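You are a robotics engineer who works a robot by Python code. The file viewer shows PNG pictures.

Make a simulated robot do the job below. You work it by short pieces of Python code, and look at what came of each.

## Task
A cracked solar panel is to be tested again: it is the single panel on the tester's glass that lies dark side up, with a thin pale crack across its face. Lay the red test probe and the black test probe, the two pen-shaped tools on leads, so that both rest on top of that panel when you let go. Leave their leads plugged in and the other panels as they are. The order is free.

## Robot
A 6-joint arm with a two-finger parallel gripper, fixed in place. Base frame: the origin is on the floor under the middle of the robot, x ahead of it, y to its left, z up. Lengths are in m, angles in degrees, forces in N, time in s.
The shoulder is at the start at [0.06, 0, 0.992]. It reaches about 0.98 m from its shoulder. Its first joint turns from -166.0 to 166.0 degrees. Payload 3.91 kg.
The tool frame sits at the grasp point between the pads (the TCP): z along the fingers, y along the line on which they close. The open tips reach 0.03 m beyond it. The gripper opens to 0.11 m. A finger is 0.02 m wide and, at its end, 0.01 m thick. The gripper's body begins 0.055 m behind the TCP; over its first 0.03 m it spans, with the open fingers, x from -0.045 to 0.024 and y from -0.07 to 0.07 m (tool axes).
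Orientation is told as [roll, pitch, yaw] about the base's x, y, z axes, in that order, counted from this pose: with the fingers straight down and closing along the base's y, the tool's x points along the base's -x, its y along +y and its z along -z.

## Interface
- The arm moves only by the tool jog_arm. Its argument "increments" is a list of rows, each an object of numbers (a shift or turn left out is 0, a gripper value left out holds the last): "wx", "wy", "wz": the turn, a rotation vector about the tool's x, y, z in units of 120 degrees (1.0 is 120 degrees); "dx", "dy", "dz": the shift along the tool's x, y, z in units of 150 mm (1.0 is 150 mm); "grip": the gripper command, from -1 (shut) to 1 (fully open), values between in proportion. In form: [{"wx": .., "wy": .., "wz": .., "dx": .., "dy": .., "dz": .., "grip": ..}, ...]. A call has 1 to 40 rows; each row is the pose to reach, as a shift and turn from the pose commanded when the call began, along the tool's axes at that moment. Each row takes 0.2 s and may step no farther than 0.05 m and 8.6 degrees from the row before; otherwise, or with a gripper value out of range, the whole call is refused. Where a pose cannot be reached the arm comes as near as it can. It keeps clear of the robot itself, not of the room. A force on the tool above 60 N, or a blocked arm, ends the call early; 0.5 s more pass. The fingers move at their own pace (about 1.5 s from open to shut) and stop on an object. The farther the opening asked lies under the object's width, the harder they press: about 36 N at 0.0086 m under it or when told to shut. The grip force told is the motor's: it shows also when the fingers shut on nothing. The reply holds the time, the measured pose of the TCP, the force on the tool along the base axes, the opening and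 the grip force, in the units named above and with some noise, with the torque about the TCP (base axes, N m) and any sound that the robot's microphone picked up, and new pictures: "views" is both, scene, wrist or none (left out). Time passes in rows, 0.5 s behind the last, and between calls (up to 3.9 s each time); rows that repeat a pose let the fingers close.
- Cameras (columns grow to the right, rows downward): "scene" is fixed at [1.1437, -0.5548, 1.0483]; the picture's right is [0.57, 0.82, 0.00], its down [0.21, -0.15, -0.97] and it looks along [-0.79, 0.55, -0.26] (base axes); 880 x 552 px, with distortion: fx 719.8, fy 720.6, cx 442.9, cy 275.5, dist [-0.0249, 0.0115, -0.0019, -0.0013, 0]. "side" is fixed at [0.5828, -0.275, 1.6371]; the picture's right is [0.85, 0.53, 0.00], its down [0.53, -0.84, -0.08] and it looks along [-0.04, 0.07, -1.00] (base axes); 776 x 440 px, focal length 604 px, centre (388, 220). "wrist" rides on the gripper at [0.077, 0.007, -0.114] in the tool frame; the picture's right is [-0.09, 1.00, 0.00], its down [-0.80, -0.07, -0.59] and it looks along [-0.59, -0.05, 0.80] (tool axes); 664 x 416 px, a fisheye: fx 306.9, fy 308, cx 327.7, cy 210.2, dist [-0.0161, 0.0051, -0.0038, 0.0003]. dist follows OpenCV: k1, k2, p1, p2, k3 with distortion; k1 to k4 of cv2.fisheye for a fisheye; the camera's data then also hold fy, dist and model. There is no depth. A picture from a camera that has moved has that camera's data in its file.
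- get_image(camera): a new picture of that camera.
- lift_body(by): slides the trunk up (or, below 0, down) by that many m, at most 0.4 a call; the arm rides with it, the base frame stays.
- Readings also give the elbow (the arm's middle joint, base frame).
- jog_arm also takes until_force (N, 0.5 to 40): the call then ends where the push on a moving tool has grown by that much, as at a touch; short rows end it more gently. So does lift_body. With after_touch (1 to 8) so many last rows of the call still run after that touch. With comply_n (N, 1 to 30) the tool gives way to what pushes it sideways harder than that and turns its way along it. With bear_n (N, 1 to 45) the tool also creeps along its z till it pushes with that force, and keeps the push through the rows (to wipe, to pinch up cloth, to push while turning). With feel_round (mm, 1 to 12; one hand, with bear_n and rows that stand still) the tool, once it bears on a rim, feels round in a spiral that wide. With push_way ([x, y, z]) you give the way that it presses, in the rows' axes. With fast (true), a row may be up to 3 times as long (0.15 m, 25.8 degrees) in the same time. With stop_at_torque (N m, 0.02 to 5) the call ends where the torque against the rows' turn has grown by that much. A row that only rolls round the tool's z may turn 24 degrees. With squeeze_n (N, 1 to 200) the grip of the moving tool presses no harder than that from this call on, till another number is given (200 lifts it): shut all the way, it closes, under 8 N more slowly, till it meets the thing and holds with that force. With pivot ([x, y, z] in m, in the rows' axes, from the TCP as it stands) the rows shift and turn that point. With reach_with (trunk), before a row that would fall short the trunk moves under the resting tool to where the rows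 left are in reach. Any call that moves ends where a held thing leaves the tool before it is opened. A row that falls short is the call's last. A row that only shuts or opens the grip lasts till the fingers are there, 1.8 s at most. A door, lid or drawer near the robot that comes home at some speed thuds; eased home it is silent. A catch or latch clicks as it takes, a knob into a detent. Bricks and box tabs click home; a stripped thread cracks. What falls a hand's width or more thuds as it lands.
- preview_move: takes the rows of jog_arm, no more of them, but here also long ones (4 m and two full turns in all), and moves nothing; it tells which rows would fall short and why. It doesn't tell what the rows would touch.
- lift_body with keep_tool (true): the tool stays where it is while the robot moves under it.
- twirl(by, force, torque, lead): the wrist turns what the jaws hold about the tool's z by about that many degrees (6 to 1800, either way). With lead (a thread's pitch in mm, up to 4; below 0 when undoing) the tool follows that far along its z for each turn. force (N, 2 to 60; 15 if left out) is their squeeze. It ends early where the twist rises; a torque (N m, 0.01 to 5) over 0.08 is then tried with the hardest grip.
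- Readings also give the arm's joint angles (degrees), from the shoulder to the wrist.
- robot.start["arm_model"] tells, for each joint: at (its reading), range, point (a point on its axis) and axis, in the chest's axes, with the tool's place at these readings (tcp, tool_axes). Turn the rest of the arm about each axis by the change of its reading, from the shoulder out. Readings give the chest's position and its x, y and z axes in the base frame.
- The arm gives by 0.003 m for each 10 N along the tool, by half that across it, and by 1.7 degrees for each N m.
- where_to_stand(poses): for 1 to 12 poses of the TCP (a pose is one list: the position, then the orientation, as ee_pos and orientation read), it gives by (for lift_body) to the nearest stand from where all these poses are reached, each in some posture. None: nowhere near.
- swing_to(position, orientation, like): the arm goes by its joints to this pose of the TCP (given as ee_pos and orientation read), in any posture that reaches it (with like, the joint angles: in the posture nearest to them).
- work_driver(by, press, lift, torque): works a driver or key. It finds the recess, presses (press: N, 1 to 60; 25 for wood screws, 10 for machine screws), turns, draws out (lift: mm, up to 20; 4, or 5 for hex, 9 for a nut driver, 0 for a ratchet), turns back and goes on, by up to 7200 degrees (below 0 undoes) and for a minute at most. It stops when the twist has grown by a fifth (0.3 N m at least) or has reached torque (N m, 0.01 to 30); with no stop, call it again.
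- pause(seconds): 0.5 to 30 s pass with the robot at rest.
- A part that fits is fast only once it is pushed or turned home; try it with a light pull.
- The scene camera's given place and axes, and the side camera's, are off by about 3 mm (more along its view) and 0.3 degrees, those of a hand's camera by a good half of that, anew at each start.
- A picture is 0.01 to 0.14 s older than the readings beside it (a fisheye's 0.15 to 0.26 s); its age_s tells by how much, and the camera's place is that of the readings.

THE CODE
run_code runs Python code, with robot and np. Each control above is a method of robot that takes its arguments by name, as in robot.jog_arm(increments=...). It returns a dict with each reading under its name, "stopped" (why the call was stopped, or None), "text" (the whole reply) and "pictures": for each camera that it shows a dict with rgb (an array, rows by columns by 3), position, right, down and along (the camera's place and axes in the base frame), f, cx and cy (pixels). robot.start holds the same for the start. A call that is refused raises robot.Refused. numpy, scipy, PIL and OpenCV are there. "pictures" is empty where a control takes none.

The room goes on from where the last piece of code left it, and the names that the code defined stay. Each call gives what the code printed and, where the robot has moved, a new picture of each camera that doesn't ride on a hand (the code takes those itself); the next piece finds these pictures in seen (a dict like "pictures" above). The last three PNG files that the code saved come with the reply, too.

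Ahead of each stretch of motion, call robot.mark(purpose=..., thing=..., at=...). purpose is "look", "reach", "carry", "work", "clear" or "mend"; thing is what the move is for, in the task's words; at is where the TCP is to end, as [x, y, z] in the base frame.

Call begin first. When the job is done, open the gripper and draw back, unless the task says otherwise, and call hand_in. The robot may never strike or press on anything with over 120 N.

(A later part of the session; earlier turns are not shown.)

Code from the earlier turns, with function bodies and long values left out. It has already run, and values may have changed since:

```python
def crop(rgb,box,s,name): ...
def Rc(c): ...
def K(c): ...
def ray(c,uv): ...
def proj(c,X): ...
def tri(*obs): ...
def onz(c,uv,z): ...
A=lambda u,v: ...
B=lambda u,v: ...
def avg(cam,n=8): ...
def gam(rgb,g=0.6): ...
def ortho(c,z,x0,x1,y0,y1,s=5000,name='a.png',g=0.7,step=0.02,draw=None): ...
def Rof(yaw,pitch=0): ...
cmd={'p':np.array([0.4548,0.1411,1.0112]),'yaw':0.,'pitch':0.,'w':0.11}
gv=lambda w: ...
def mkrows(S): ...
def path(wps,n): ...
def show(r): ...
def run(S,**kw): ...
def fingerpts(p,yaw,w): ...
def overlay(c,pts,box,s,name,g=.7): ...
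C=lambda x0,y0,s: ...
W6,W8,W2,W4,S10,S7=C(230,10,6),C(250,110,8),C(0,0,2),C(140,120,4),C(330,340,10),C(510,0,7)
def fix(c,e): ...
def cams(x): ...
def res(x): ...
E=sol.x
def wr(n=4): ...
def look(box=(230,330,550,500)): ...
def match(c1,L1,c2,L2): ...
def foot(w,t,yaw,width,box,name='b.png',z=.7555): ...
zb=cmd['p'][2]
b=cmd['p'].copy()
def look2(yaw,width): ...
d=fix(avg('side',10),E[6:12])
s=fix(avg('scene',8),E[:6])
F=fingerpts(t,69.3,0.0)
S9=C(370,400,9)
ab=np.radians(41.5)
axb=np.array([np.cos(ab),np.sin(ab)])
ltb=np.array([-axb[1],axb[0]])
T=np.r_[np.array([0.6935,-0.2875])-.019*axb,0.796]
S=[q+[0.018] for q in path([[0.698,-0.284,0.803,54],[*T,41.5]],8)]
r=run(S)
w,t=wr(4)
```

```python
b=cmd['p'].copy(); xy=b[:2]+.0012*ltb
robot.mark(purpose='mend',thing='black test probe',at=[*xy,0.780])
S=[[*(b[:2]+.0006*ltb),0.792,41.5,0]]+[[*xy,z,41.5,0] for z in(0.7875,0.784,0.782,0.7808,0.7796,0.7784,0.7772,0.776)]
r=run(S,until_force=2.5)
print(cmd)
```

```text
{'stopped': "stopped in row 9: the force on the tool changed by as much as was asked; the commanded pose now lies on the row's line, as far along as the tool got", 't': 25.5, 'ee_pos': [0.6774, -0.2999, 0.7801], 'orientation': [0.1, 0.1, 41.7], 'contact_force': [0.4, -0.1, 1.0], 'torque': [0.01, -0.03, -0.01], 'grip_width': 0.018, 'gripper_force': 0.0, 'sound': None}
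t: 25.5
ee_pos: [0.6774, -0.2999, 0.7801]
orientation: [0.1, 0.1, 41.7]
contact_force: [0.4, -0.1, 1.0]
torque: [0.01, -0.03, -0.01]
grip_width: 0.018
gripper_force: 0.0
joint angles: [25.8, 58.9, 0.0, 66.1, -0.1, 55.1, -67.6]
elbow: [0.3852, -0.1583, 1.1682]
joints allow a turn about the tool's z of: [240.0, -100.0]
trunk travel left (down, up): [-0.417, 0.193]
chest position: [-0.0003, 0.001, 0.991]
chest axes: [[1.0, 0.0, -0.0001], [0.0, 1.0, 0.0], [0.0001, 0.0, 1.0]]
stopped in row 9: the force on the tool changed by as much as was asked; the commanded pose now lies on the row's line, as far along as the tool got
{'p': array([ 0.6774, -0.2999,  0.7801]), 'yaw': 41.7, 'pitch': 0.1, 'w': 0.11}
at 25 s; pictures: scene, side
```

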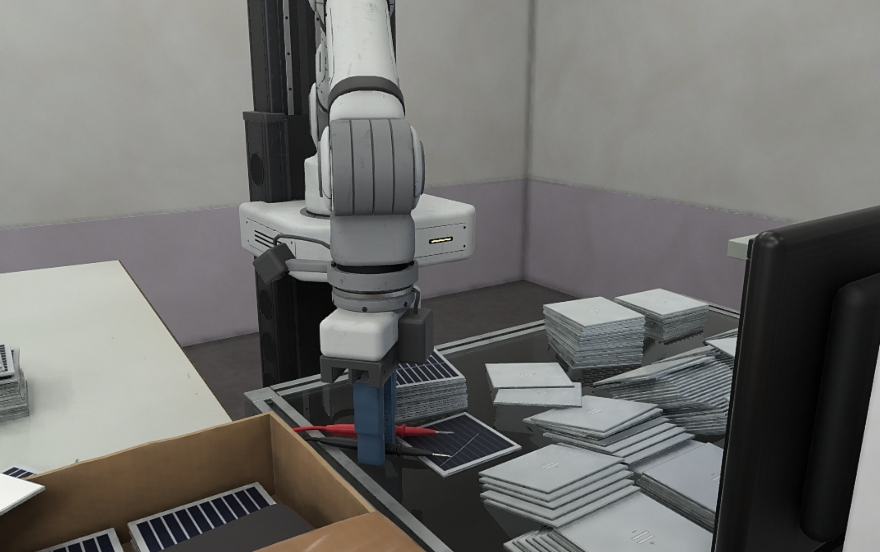

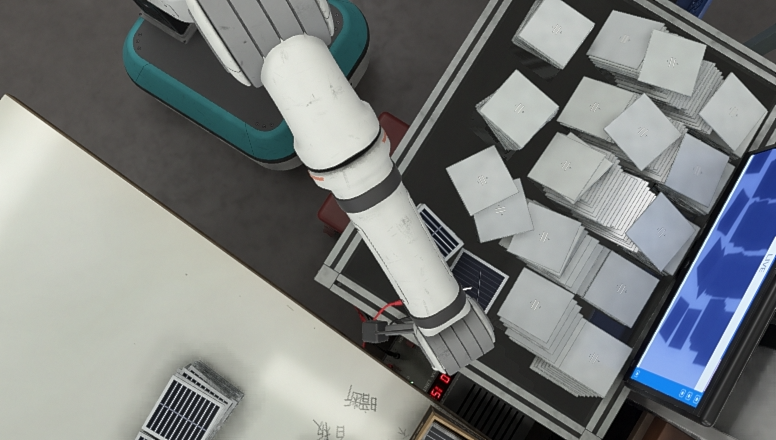

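```python
cmd.update(p=np.array([0.678,-0.2997,0.779]),yaw=41.5,pitch=0)
r=run([[0.678,-0.2997,0.7795,41.5,0,0.018],[0.678,-0.2997,0.7795,41.5,0,0.0]],squeeze_n=30)
w,t=wr(2); crop(gam(w['rgb'],.6),(100,0,530,260),3,'d.png'); wg=w
zb=0.7795; b=cmd['p'].copy()
if r['grip_width']>0.006:
    robot.mark(purpose='carry',thing='black test probe',at=[0.716,-0.2545,zb+.003])
    r=run(path([[b[0]+.002,b[1]+.001,zb+.009,42],[0.700,-0.285,zb+.012,57],[0.715,-0.270,zb+.012,70],[0.716,-0.257,zb+.010,72],[0.716,-0.2545,zb+.007,72]],14),until_force=4)
    wr(1); w,s,t=look2(r['orientation'][2],r['grip_width'])
```

```text
{'stopped': None, 't': 26.5, 'ee_pos': [0.6783, -0.3004, 0.7813], 'orientation': [0.1, 0.2, 41.7], 'contact_force': [-1.2, 0.3, 1.0], 'torque': [0.01, 0.03, -0.01], 'grip_width': 0.0076, 'gripper_force': 29.9, 'sound': None}
tcp by camera [ 0.6772 -0.3005  0.7804]
{'stopped': None, 't': 30.3, 'ee_pos': [0.7163, -0.2535, 0.7873], 'orientation': [0.1, 0.4, 72.0], 'contact_force': [-0.5, -0.2, -0.3], 'torque': [-0.03, 0.0, 0.0], 'grip_width': 0.0076, 'gripper_force': 29.8, 'sound': None}
tcp by camera [ 0.7154 -0.2539  0.7872]
tcp by camera [ 0.7154 -0.2539  0.7872]
at 30 s; pictures: scene, side, a.png, c.png, b.png
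```

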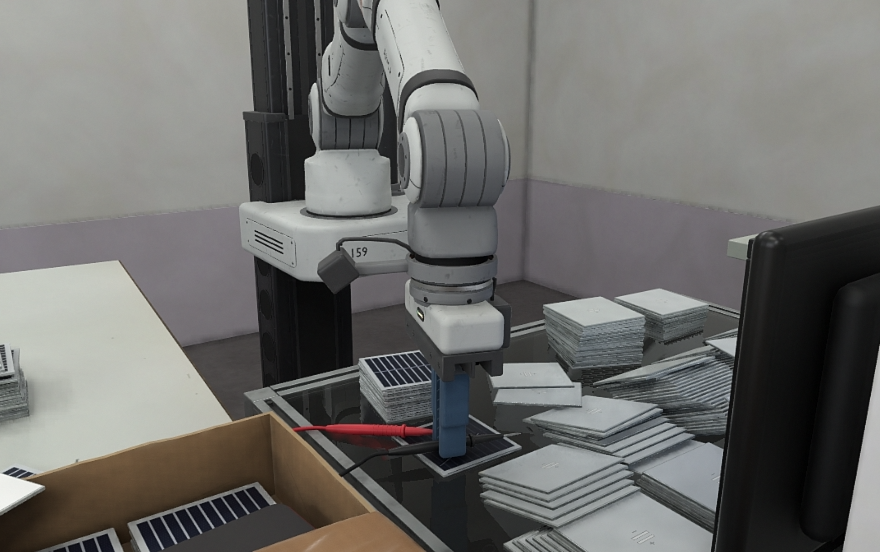

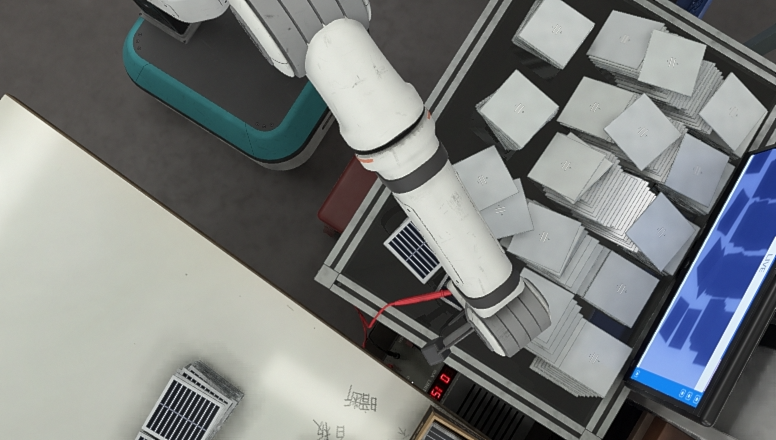

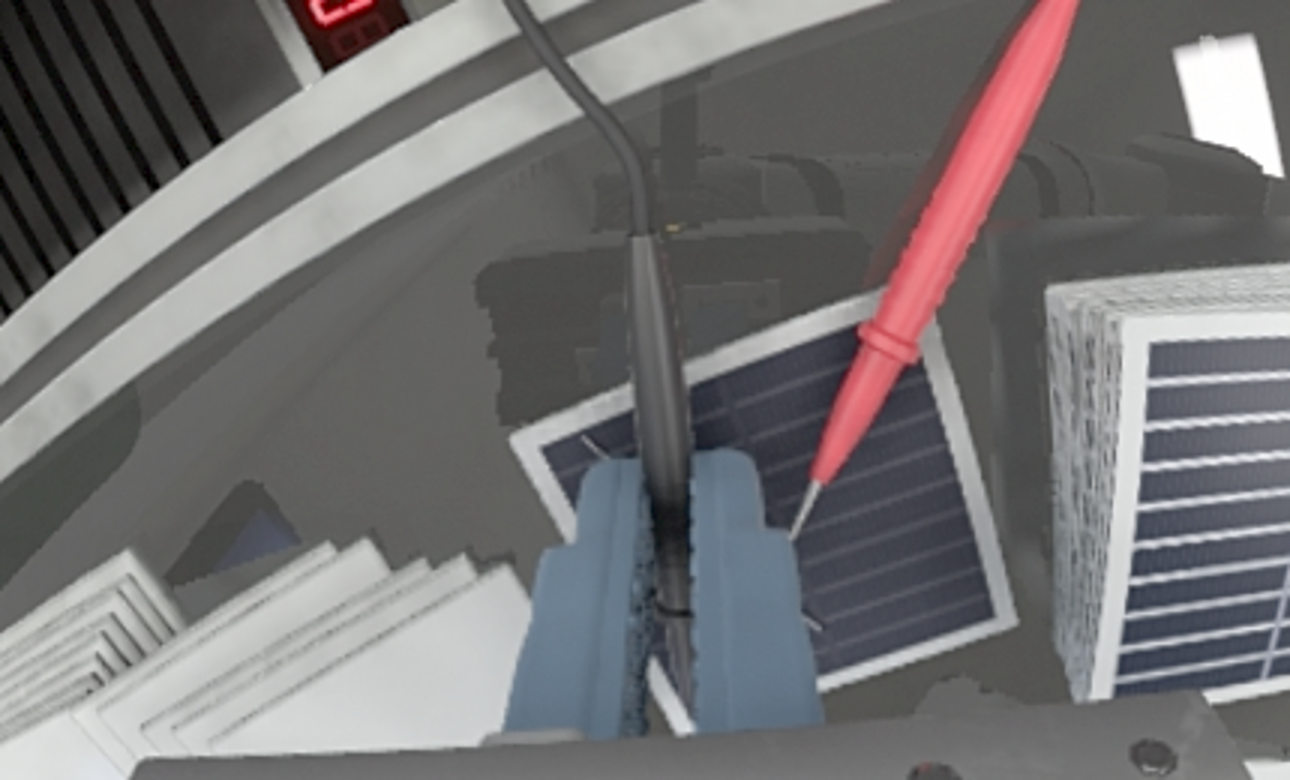

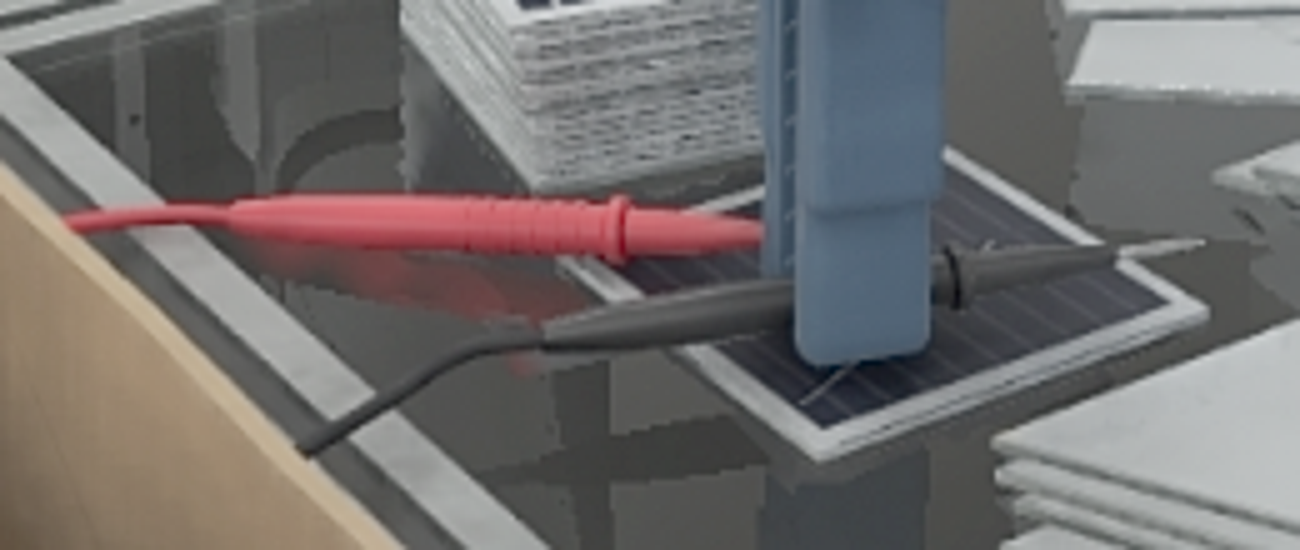

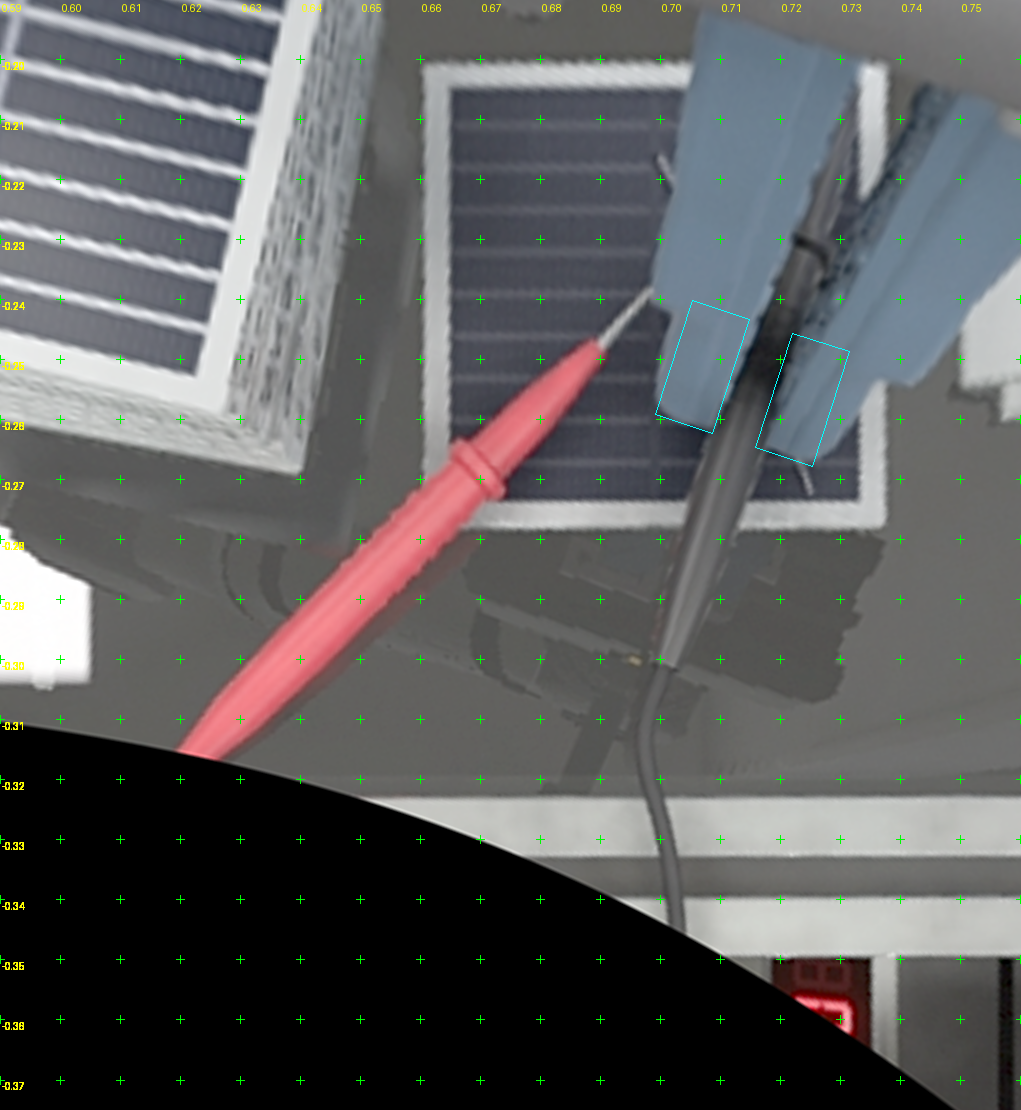

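```python
r=run(path([[0.716,-0.2545,zb+.0025,71]],3),until_force=2.5)
robot.mark(purpose='clear',thing='black test probe',at=cmd['p'].tolist())
r=run([[*cmd['p'],cmd['yaw'],cmd['pitch'],0.0135]])
wr(1); w,s,t=look2(r['orientation'][2],r['grip_width'])
```

```text
{'stopped': None, 't': 31.2, 'ee_pos': [0.7142, -0.2518, 0.7835], 'orientation': [0.1, 0.4, 71.2], 'contact_force': [0.1, -0.8, 0.1], 'torque': [-0.03, 0.0, -0.01], 'grip_width': 0.0076, 'gripper_force': 29.8, 'sound': None}
{'stopped': None, 't': 31.8, 'ee_pos': [0.7143, -0.2517, 0.7831], 'orientation': [0.1, 0.4, 71.2], 'contact_force': [0.1, 0.8, 0.3], 'torque': [-0.02, 0.0, -0.03], 'grip_width': 0.0134, 'gripper_force': 0.0, 'sound': None}
tcp by camera [ 0.7163 -0.2543  0.7823]
tcp by camera [ 0.7163 -0.2543  0.7823]
at 32 s; pictures: scene, side, a.png, c.png, b.png
```

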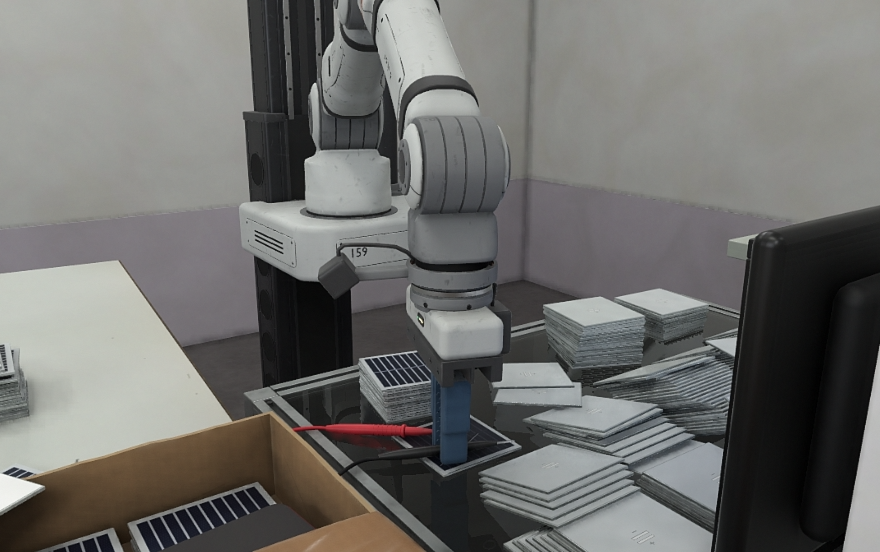

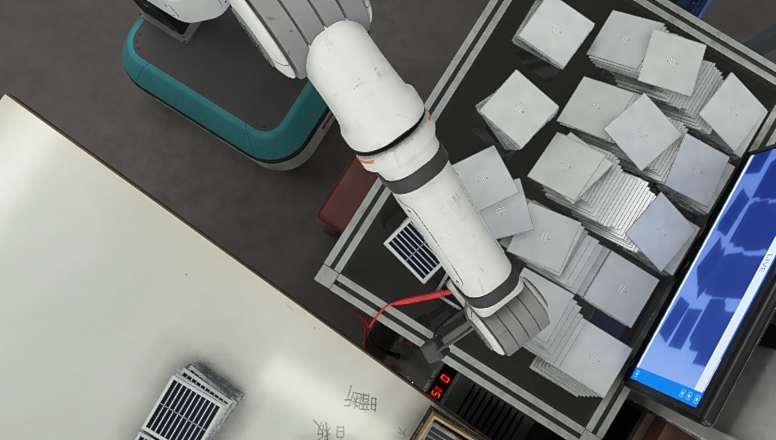

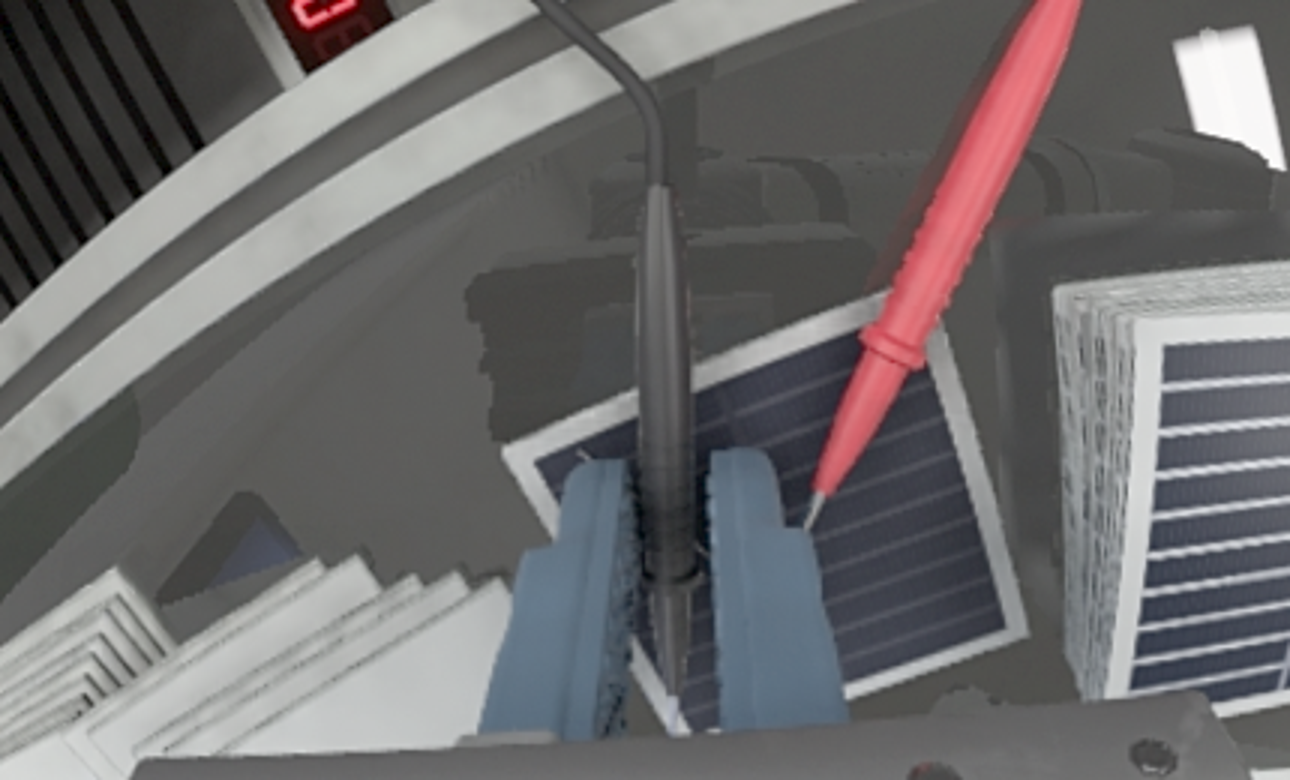

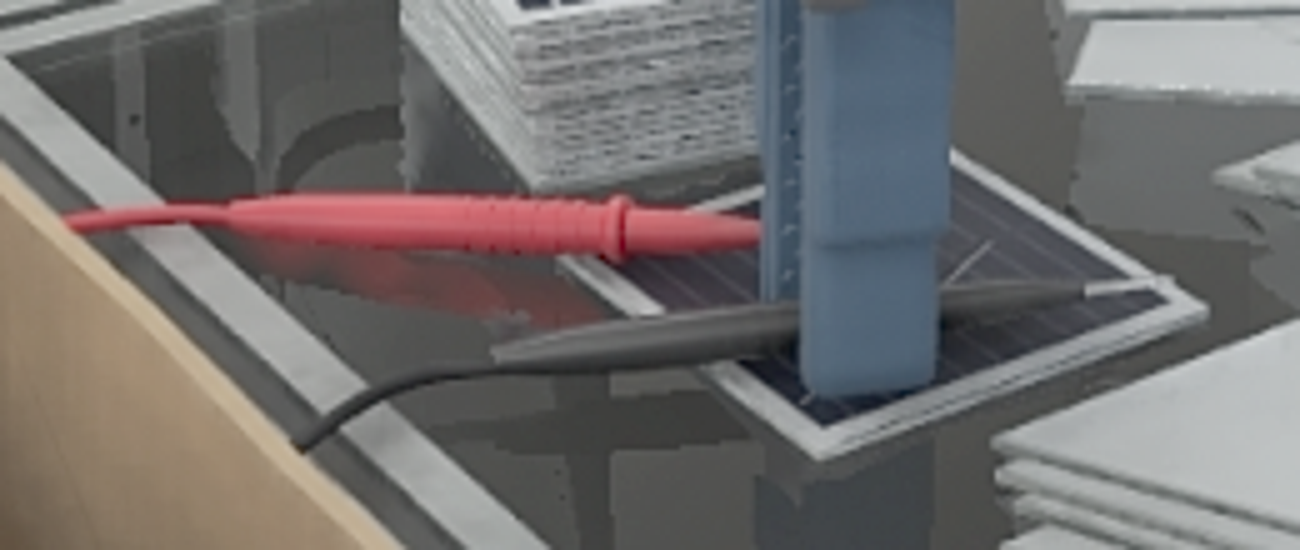

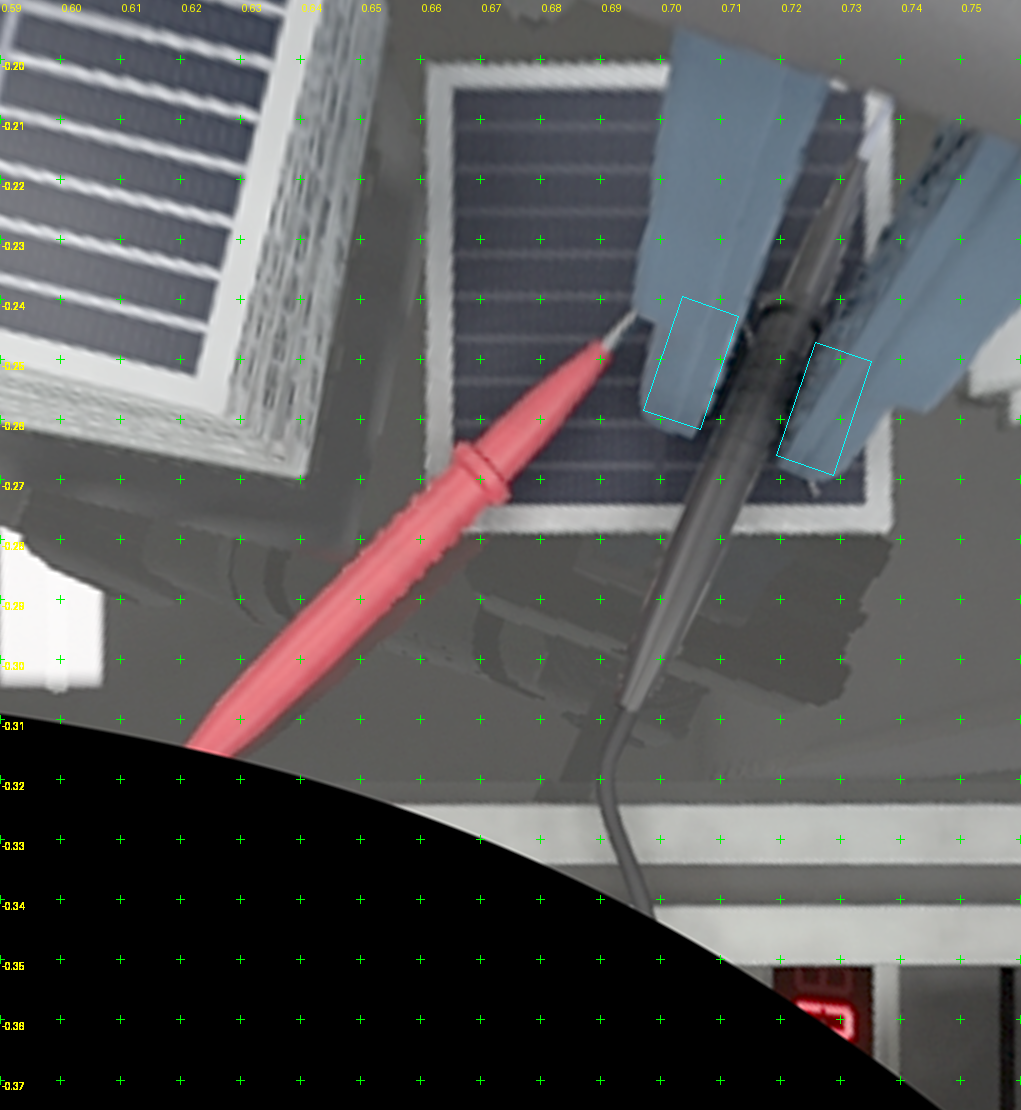

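```python
W3=C(100,0,3); S5=C(280,385,5)
print('tail',tri((w,W3(659,186)),(s,S5(495,355))),'nose',tri((w,W3(674,697)),(s,S5(1086,289))))
print('red guard',tri((w,W3(893,347)),(s,S5(617,230))),'panB',tri((w,W3(501,449)),(s,S5(820,459))))
wp=w; w,t=wr(4)
print(np.abs(w['rgb'].astype(int)-wp['rgb'])[0:240,280:340].max(),robot.get_image(camera='wrist').keys())
crop(gam(w['rgb'],.5),(260,100,390,250),7,'a.png')
d=fix(avg('side',10),E[6:12]); ortho(d,.754,0.56,0.77,-0.42,-0.25,s=6000,name='b.png',g=.5,step=.01)
s=fix(avg('scene',8),E[:6]); crop(gam(s['rgb'],.5),(330,415,530,490),7,'c.png')
```

```text
tail (array([ 0.6945, -0.3082,  0.7578]), [0.0, 0.0]) nose (array([ 0.7327, -0.2179,  0.7587]), [0.0001, 0.0001])
red guard (array([ 0.6702, -0.27  ,  0.7583]), [0.0004, 0.0004]) panB (array([ 0.7403, -0.2768,  0.7508]), [0.0, 0.0])
tcp by camera [ 0.7163 -0.2543  0.7823]
7 dict_keys(['stopped', 'text', 'taken', 'pictures'])
at 32 s; pictures: a.png, b.png, c.png
```

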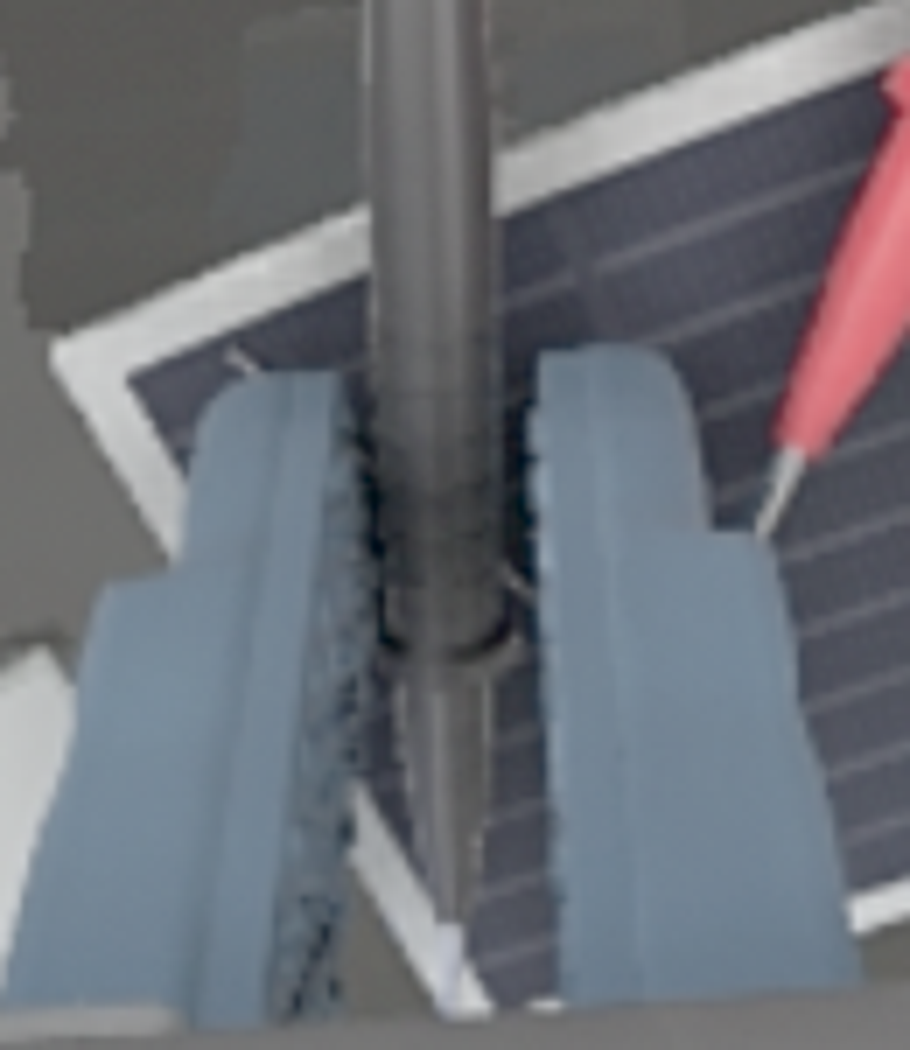

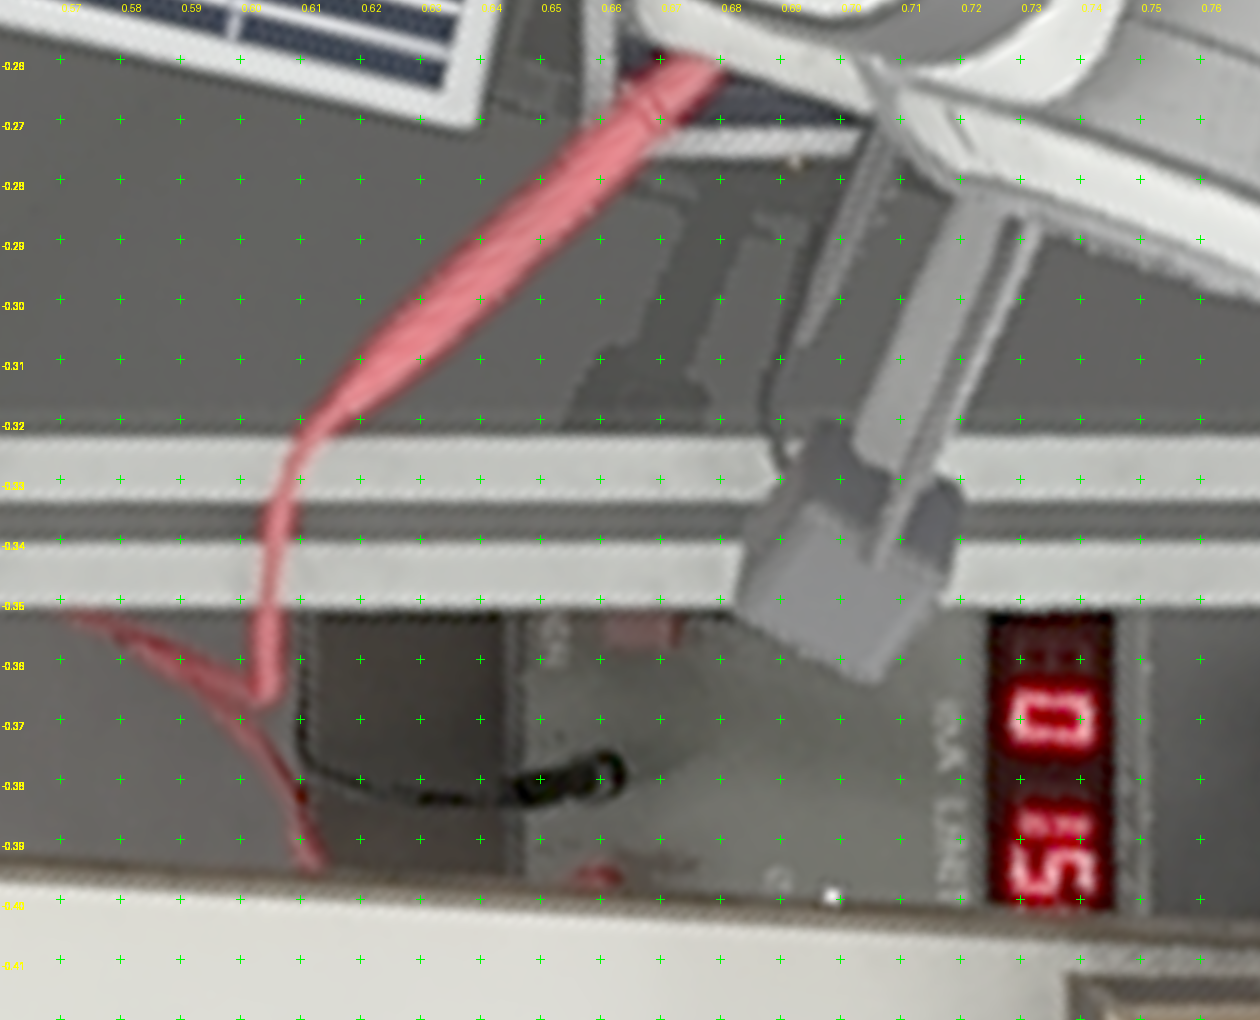

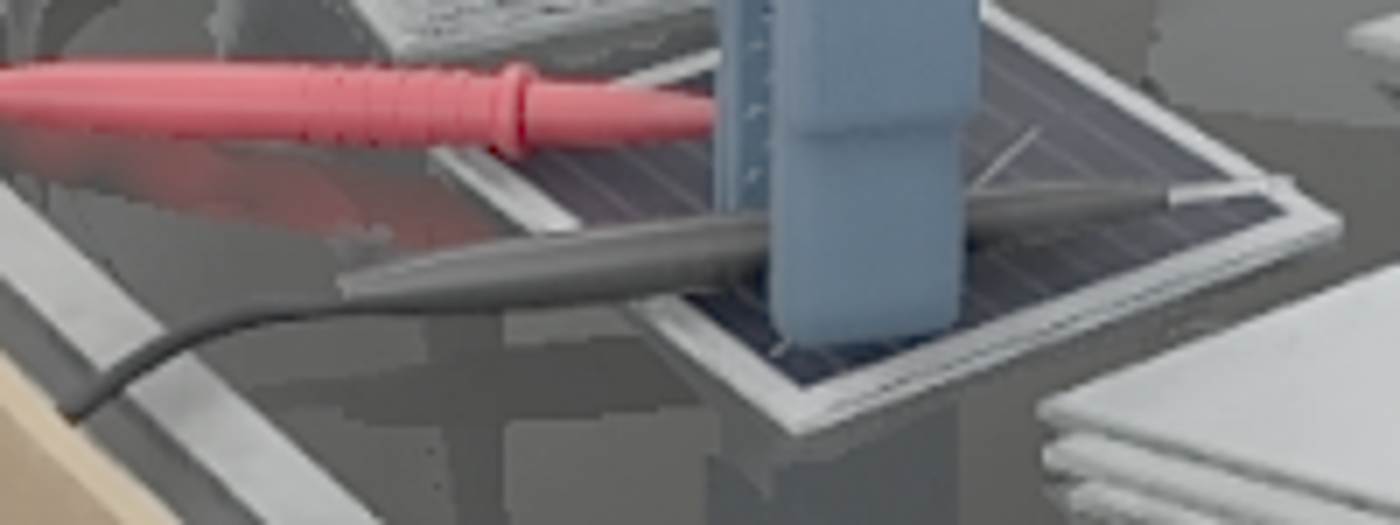

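```python
ar=np.radians(44); axr=np.array([np.cos(ar),np.sin(ar)]); ltr=np.array([-axr[1],axr[0]])
T=np.r_[np.array([0.6695,-0.2692])-.014*axr-.001*ltr,0.799]; print(T)
b=cmd['p'].copy()
robot.mark(purpose='mend',thing='red test probe',at=T.tolist())
S=[q+[0.0135] for q in path([[b[0],b[1],0.796,71],[b[0]-.005,b[1]-.002,0.804,69],[0.680,-0.270,0.807,53],[*T,44,-3]],12)]
r=run(S)
wr(1); w,t=wr(4)
crop(gam(w['rgb'],.6),(150,30,470,260),4,'a.png')
def fingerpts(p,yaw,w):
    R=Rof(yaw,cmd['pitch']); return {(sy,sx,nm):np.array(p)+R@np.array([sx*.01,sy*(w/2+tt),.03]) for sy in(-1,1) for sx in(-1,1) for nm,tt in(('i',0),('o',.01))}
foot(w,t,r['orientation'][2],r['grip_width'],(0.61,0.745,-0.325,-0.225),z=.7574)
s=fix(avg('scene',4),E[:6]); crop(gam(s['rgb'],.6),(280,370,540,495),5,'c.png')
```

```text
[ 0.6601 -0.2796  0.799 ]
{'stopped': None, 't': 34.5, 'ee_pos': [0.6606, -0.2791, 0.8002], 'orientation': [0.1, -2.7, 44.3], 'contact_force': [-0.9, -0.5, -0.2], 'torque': [0.0, 0.0, 0.0], 'grip_width': 0.0134, 'gripper_force': 0.1, 'sound': None}
tcp by camera [ 0.6609 -0.2799  0.7994]
tcp by camera [ 0.6609 -0.2799  0.7994]
at 35 s; pictures: scene, side, a.png, b.png, c.png
```

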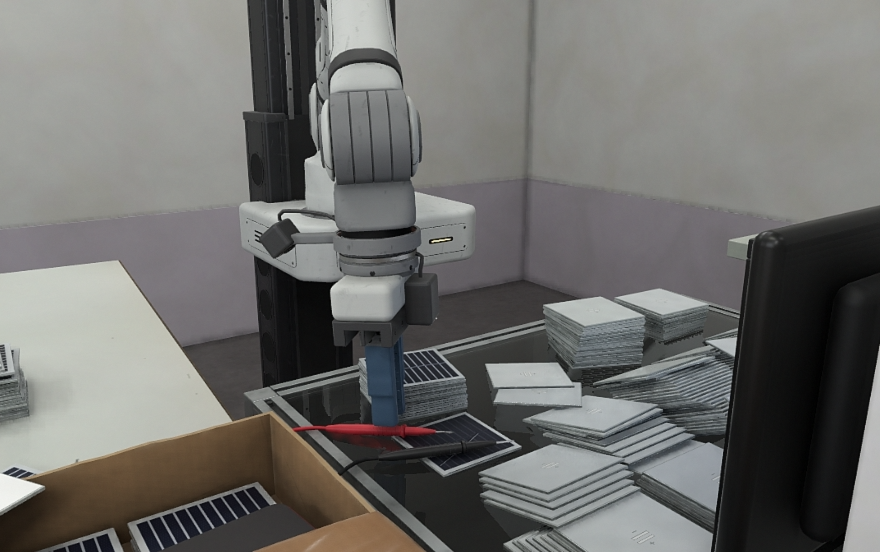

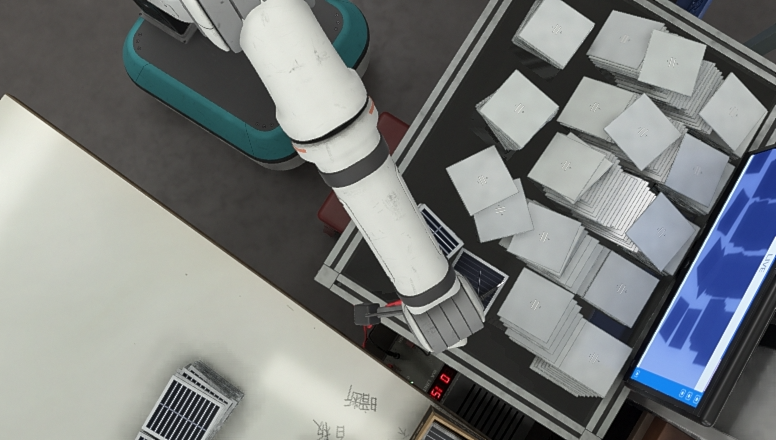

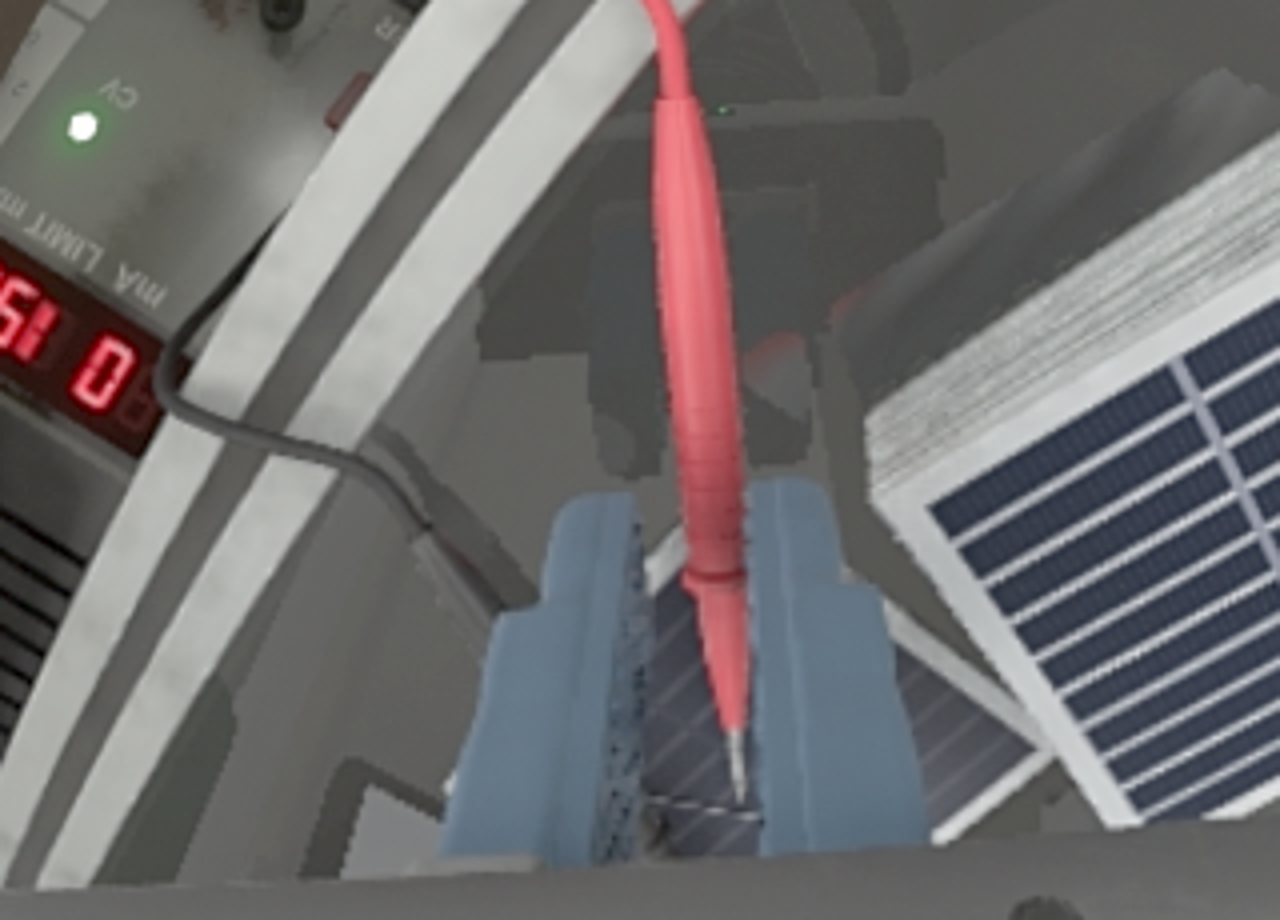

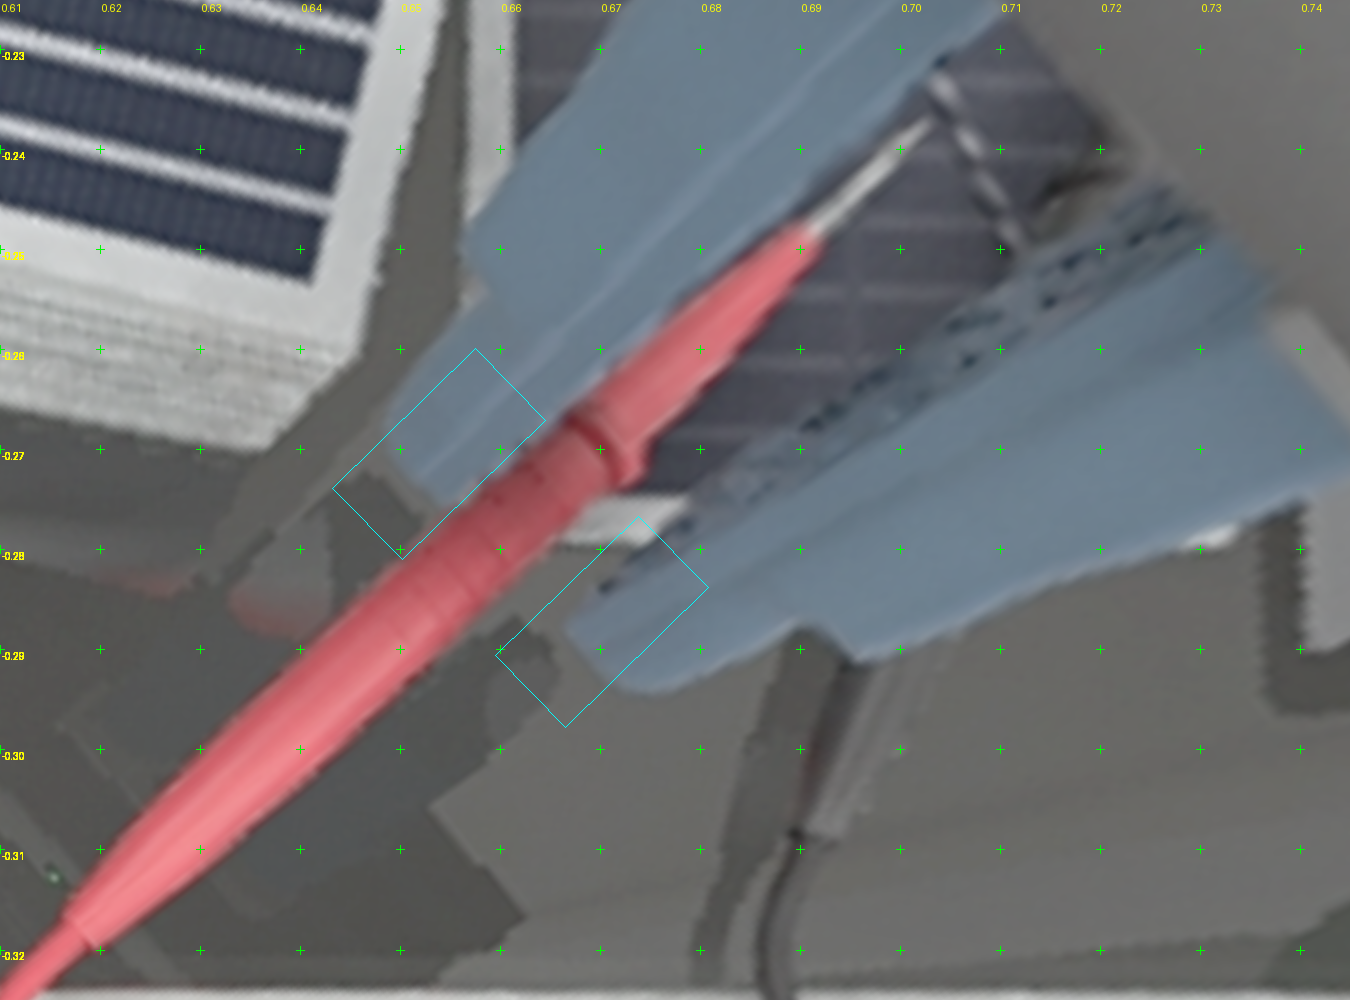

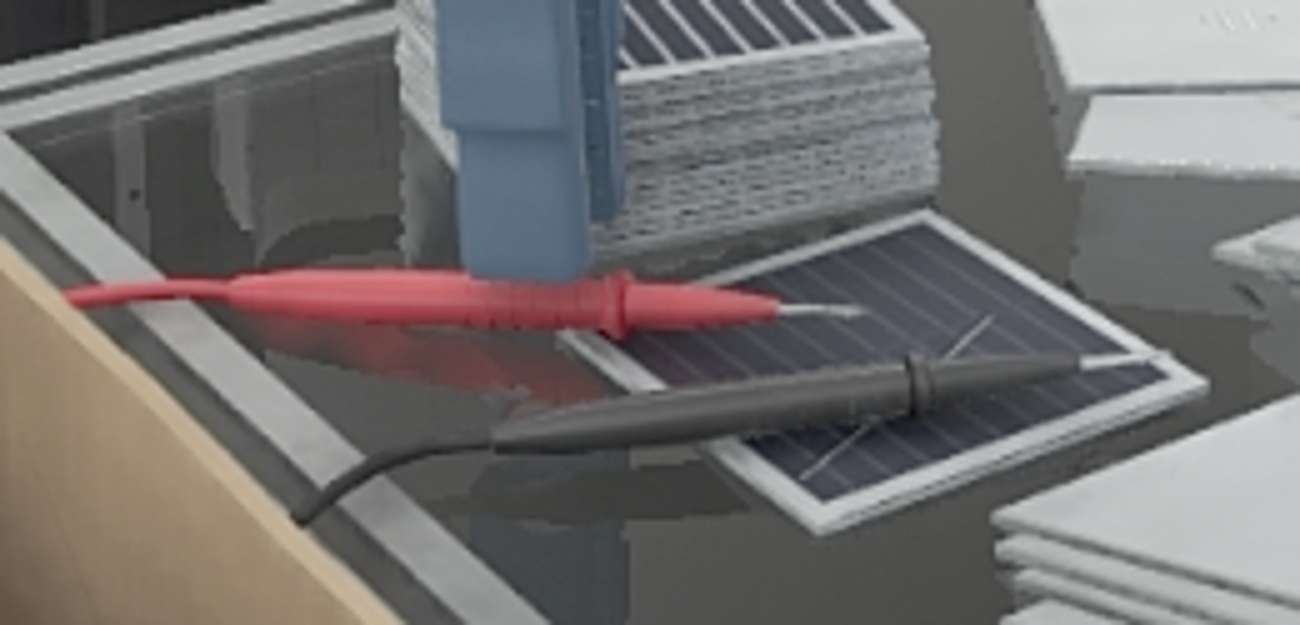

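```python
b=cmd['p'].copy(); xy=b[:2]+.0005*ltr-.0015*axr
robot.mark(purpose='mend',thing='red test probe',at=[*xy,0.7818])
r=run(path([[*xy,0.7818,44,-3]],6),until_force=2.5)
if not r['stopped']:
    r=run([[*cmd['p'],44,-3,0.0]],squeeze_n=30)
    if r['grip_width']>0.006:
        b=cmd['p'].copy()
        robot.mark(purpose='carry',thing='red test probe',at=[0.685,-0.2505,0.782])
        r=run(path([[b[0]+.003,b[1]-.001,0.790,45,-3],[0.678,-0.273,0.793,57,-1.5],[0.685,-0.263,0.792,66,0],[0.685,-0.253,0.789,67,0],[0.685,-0.2505,0.786,67,0]],12),until_force=4)
wr(1); w,s,t=look2(r['orientation'][2],r['grip_width'])
```

```text
{'stopped': "stopped in row 6: the force on the tool changed by as much as was asked; the commanded pose now lies on the row's line, as far along as the tool got", 't': 36.3, 'ee_pos': [0.6583, -0.2781, 0.7857], 'orientation': [0.1, -2.7, 44.3], 'contact_force': [0.3, 0.1, 1.4], 'torque': [0.01, 0.0, -0.02], 'grip_width': 0.0134, 'gripper_force': 0.1, 'sound': None}
t: 36.3
ee_pos: [0.6583, -0.2781, 0.7857]
orientation: [0.1, -2.7, 44.3]
contact_force: [0.3, 0.1, 1.4]
torque: [0.01, 0.0, -0.02]
grip_width: 0.0134
gripper_force: 0.1
joint angles: [25.8, 54.2, 0.0, 75.0, 3.4, 50.0, -72.3]
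elbow: [0.3718, -0.1516, 1.1974]
joints allow a turn about the tool's z of: [240.0, -100.0]
trunk travel left (down, up): [-0.417, 0.193]
chest position: [-0.0003, 0.001, 0.991]
chest axes: [[1.0, 0.0, -0.0001], [0.0, 1.0, 0.0], [0.0001, 0.0, 1.0]]
stopped in row 6: the force on the tool changed by as much as was asked; the commanded pose now lies on the row's line, as far along as the tool got
tcp by camera [ 0.6585 -0.2803  0.7864]
tcp by camera [ 0.6585 -0.2803  0.7864]
at 36 s; pictures: scene, side, a.png, c.png, b.png
```

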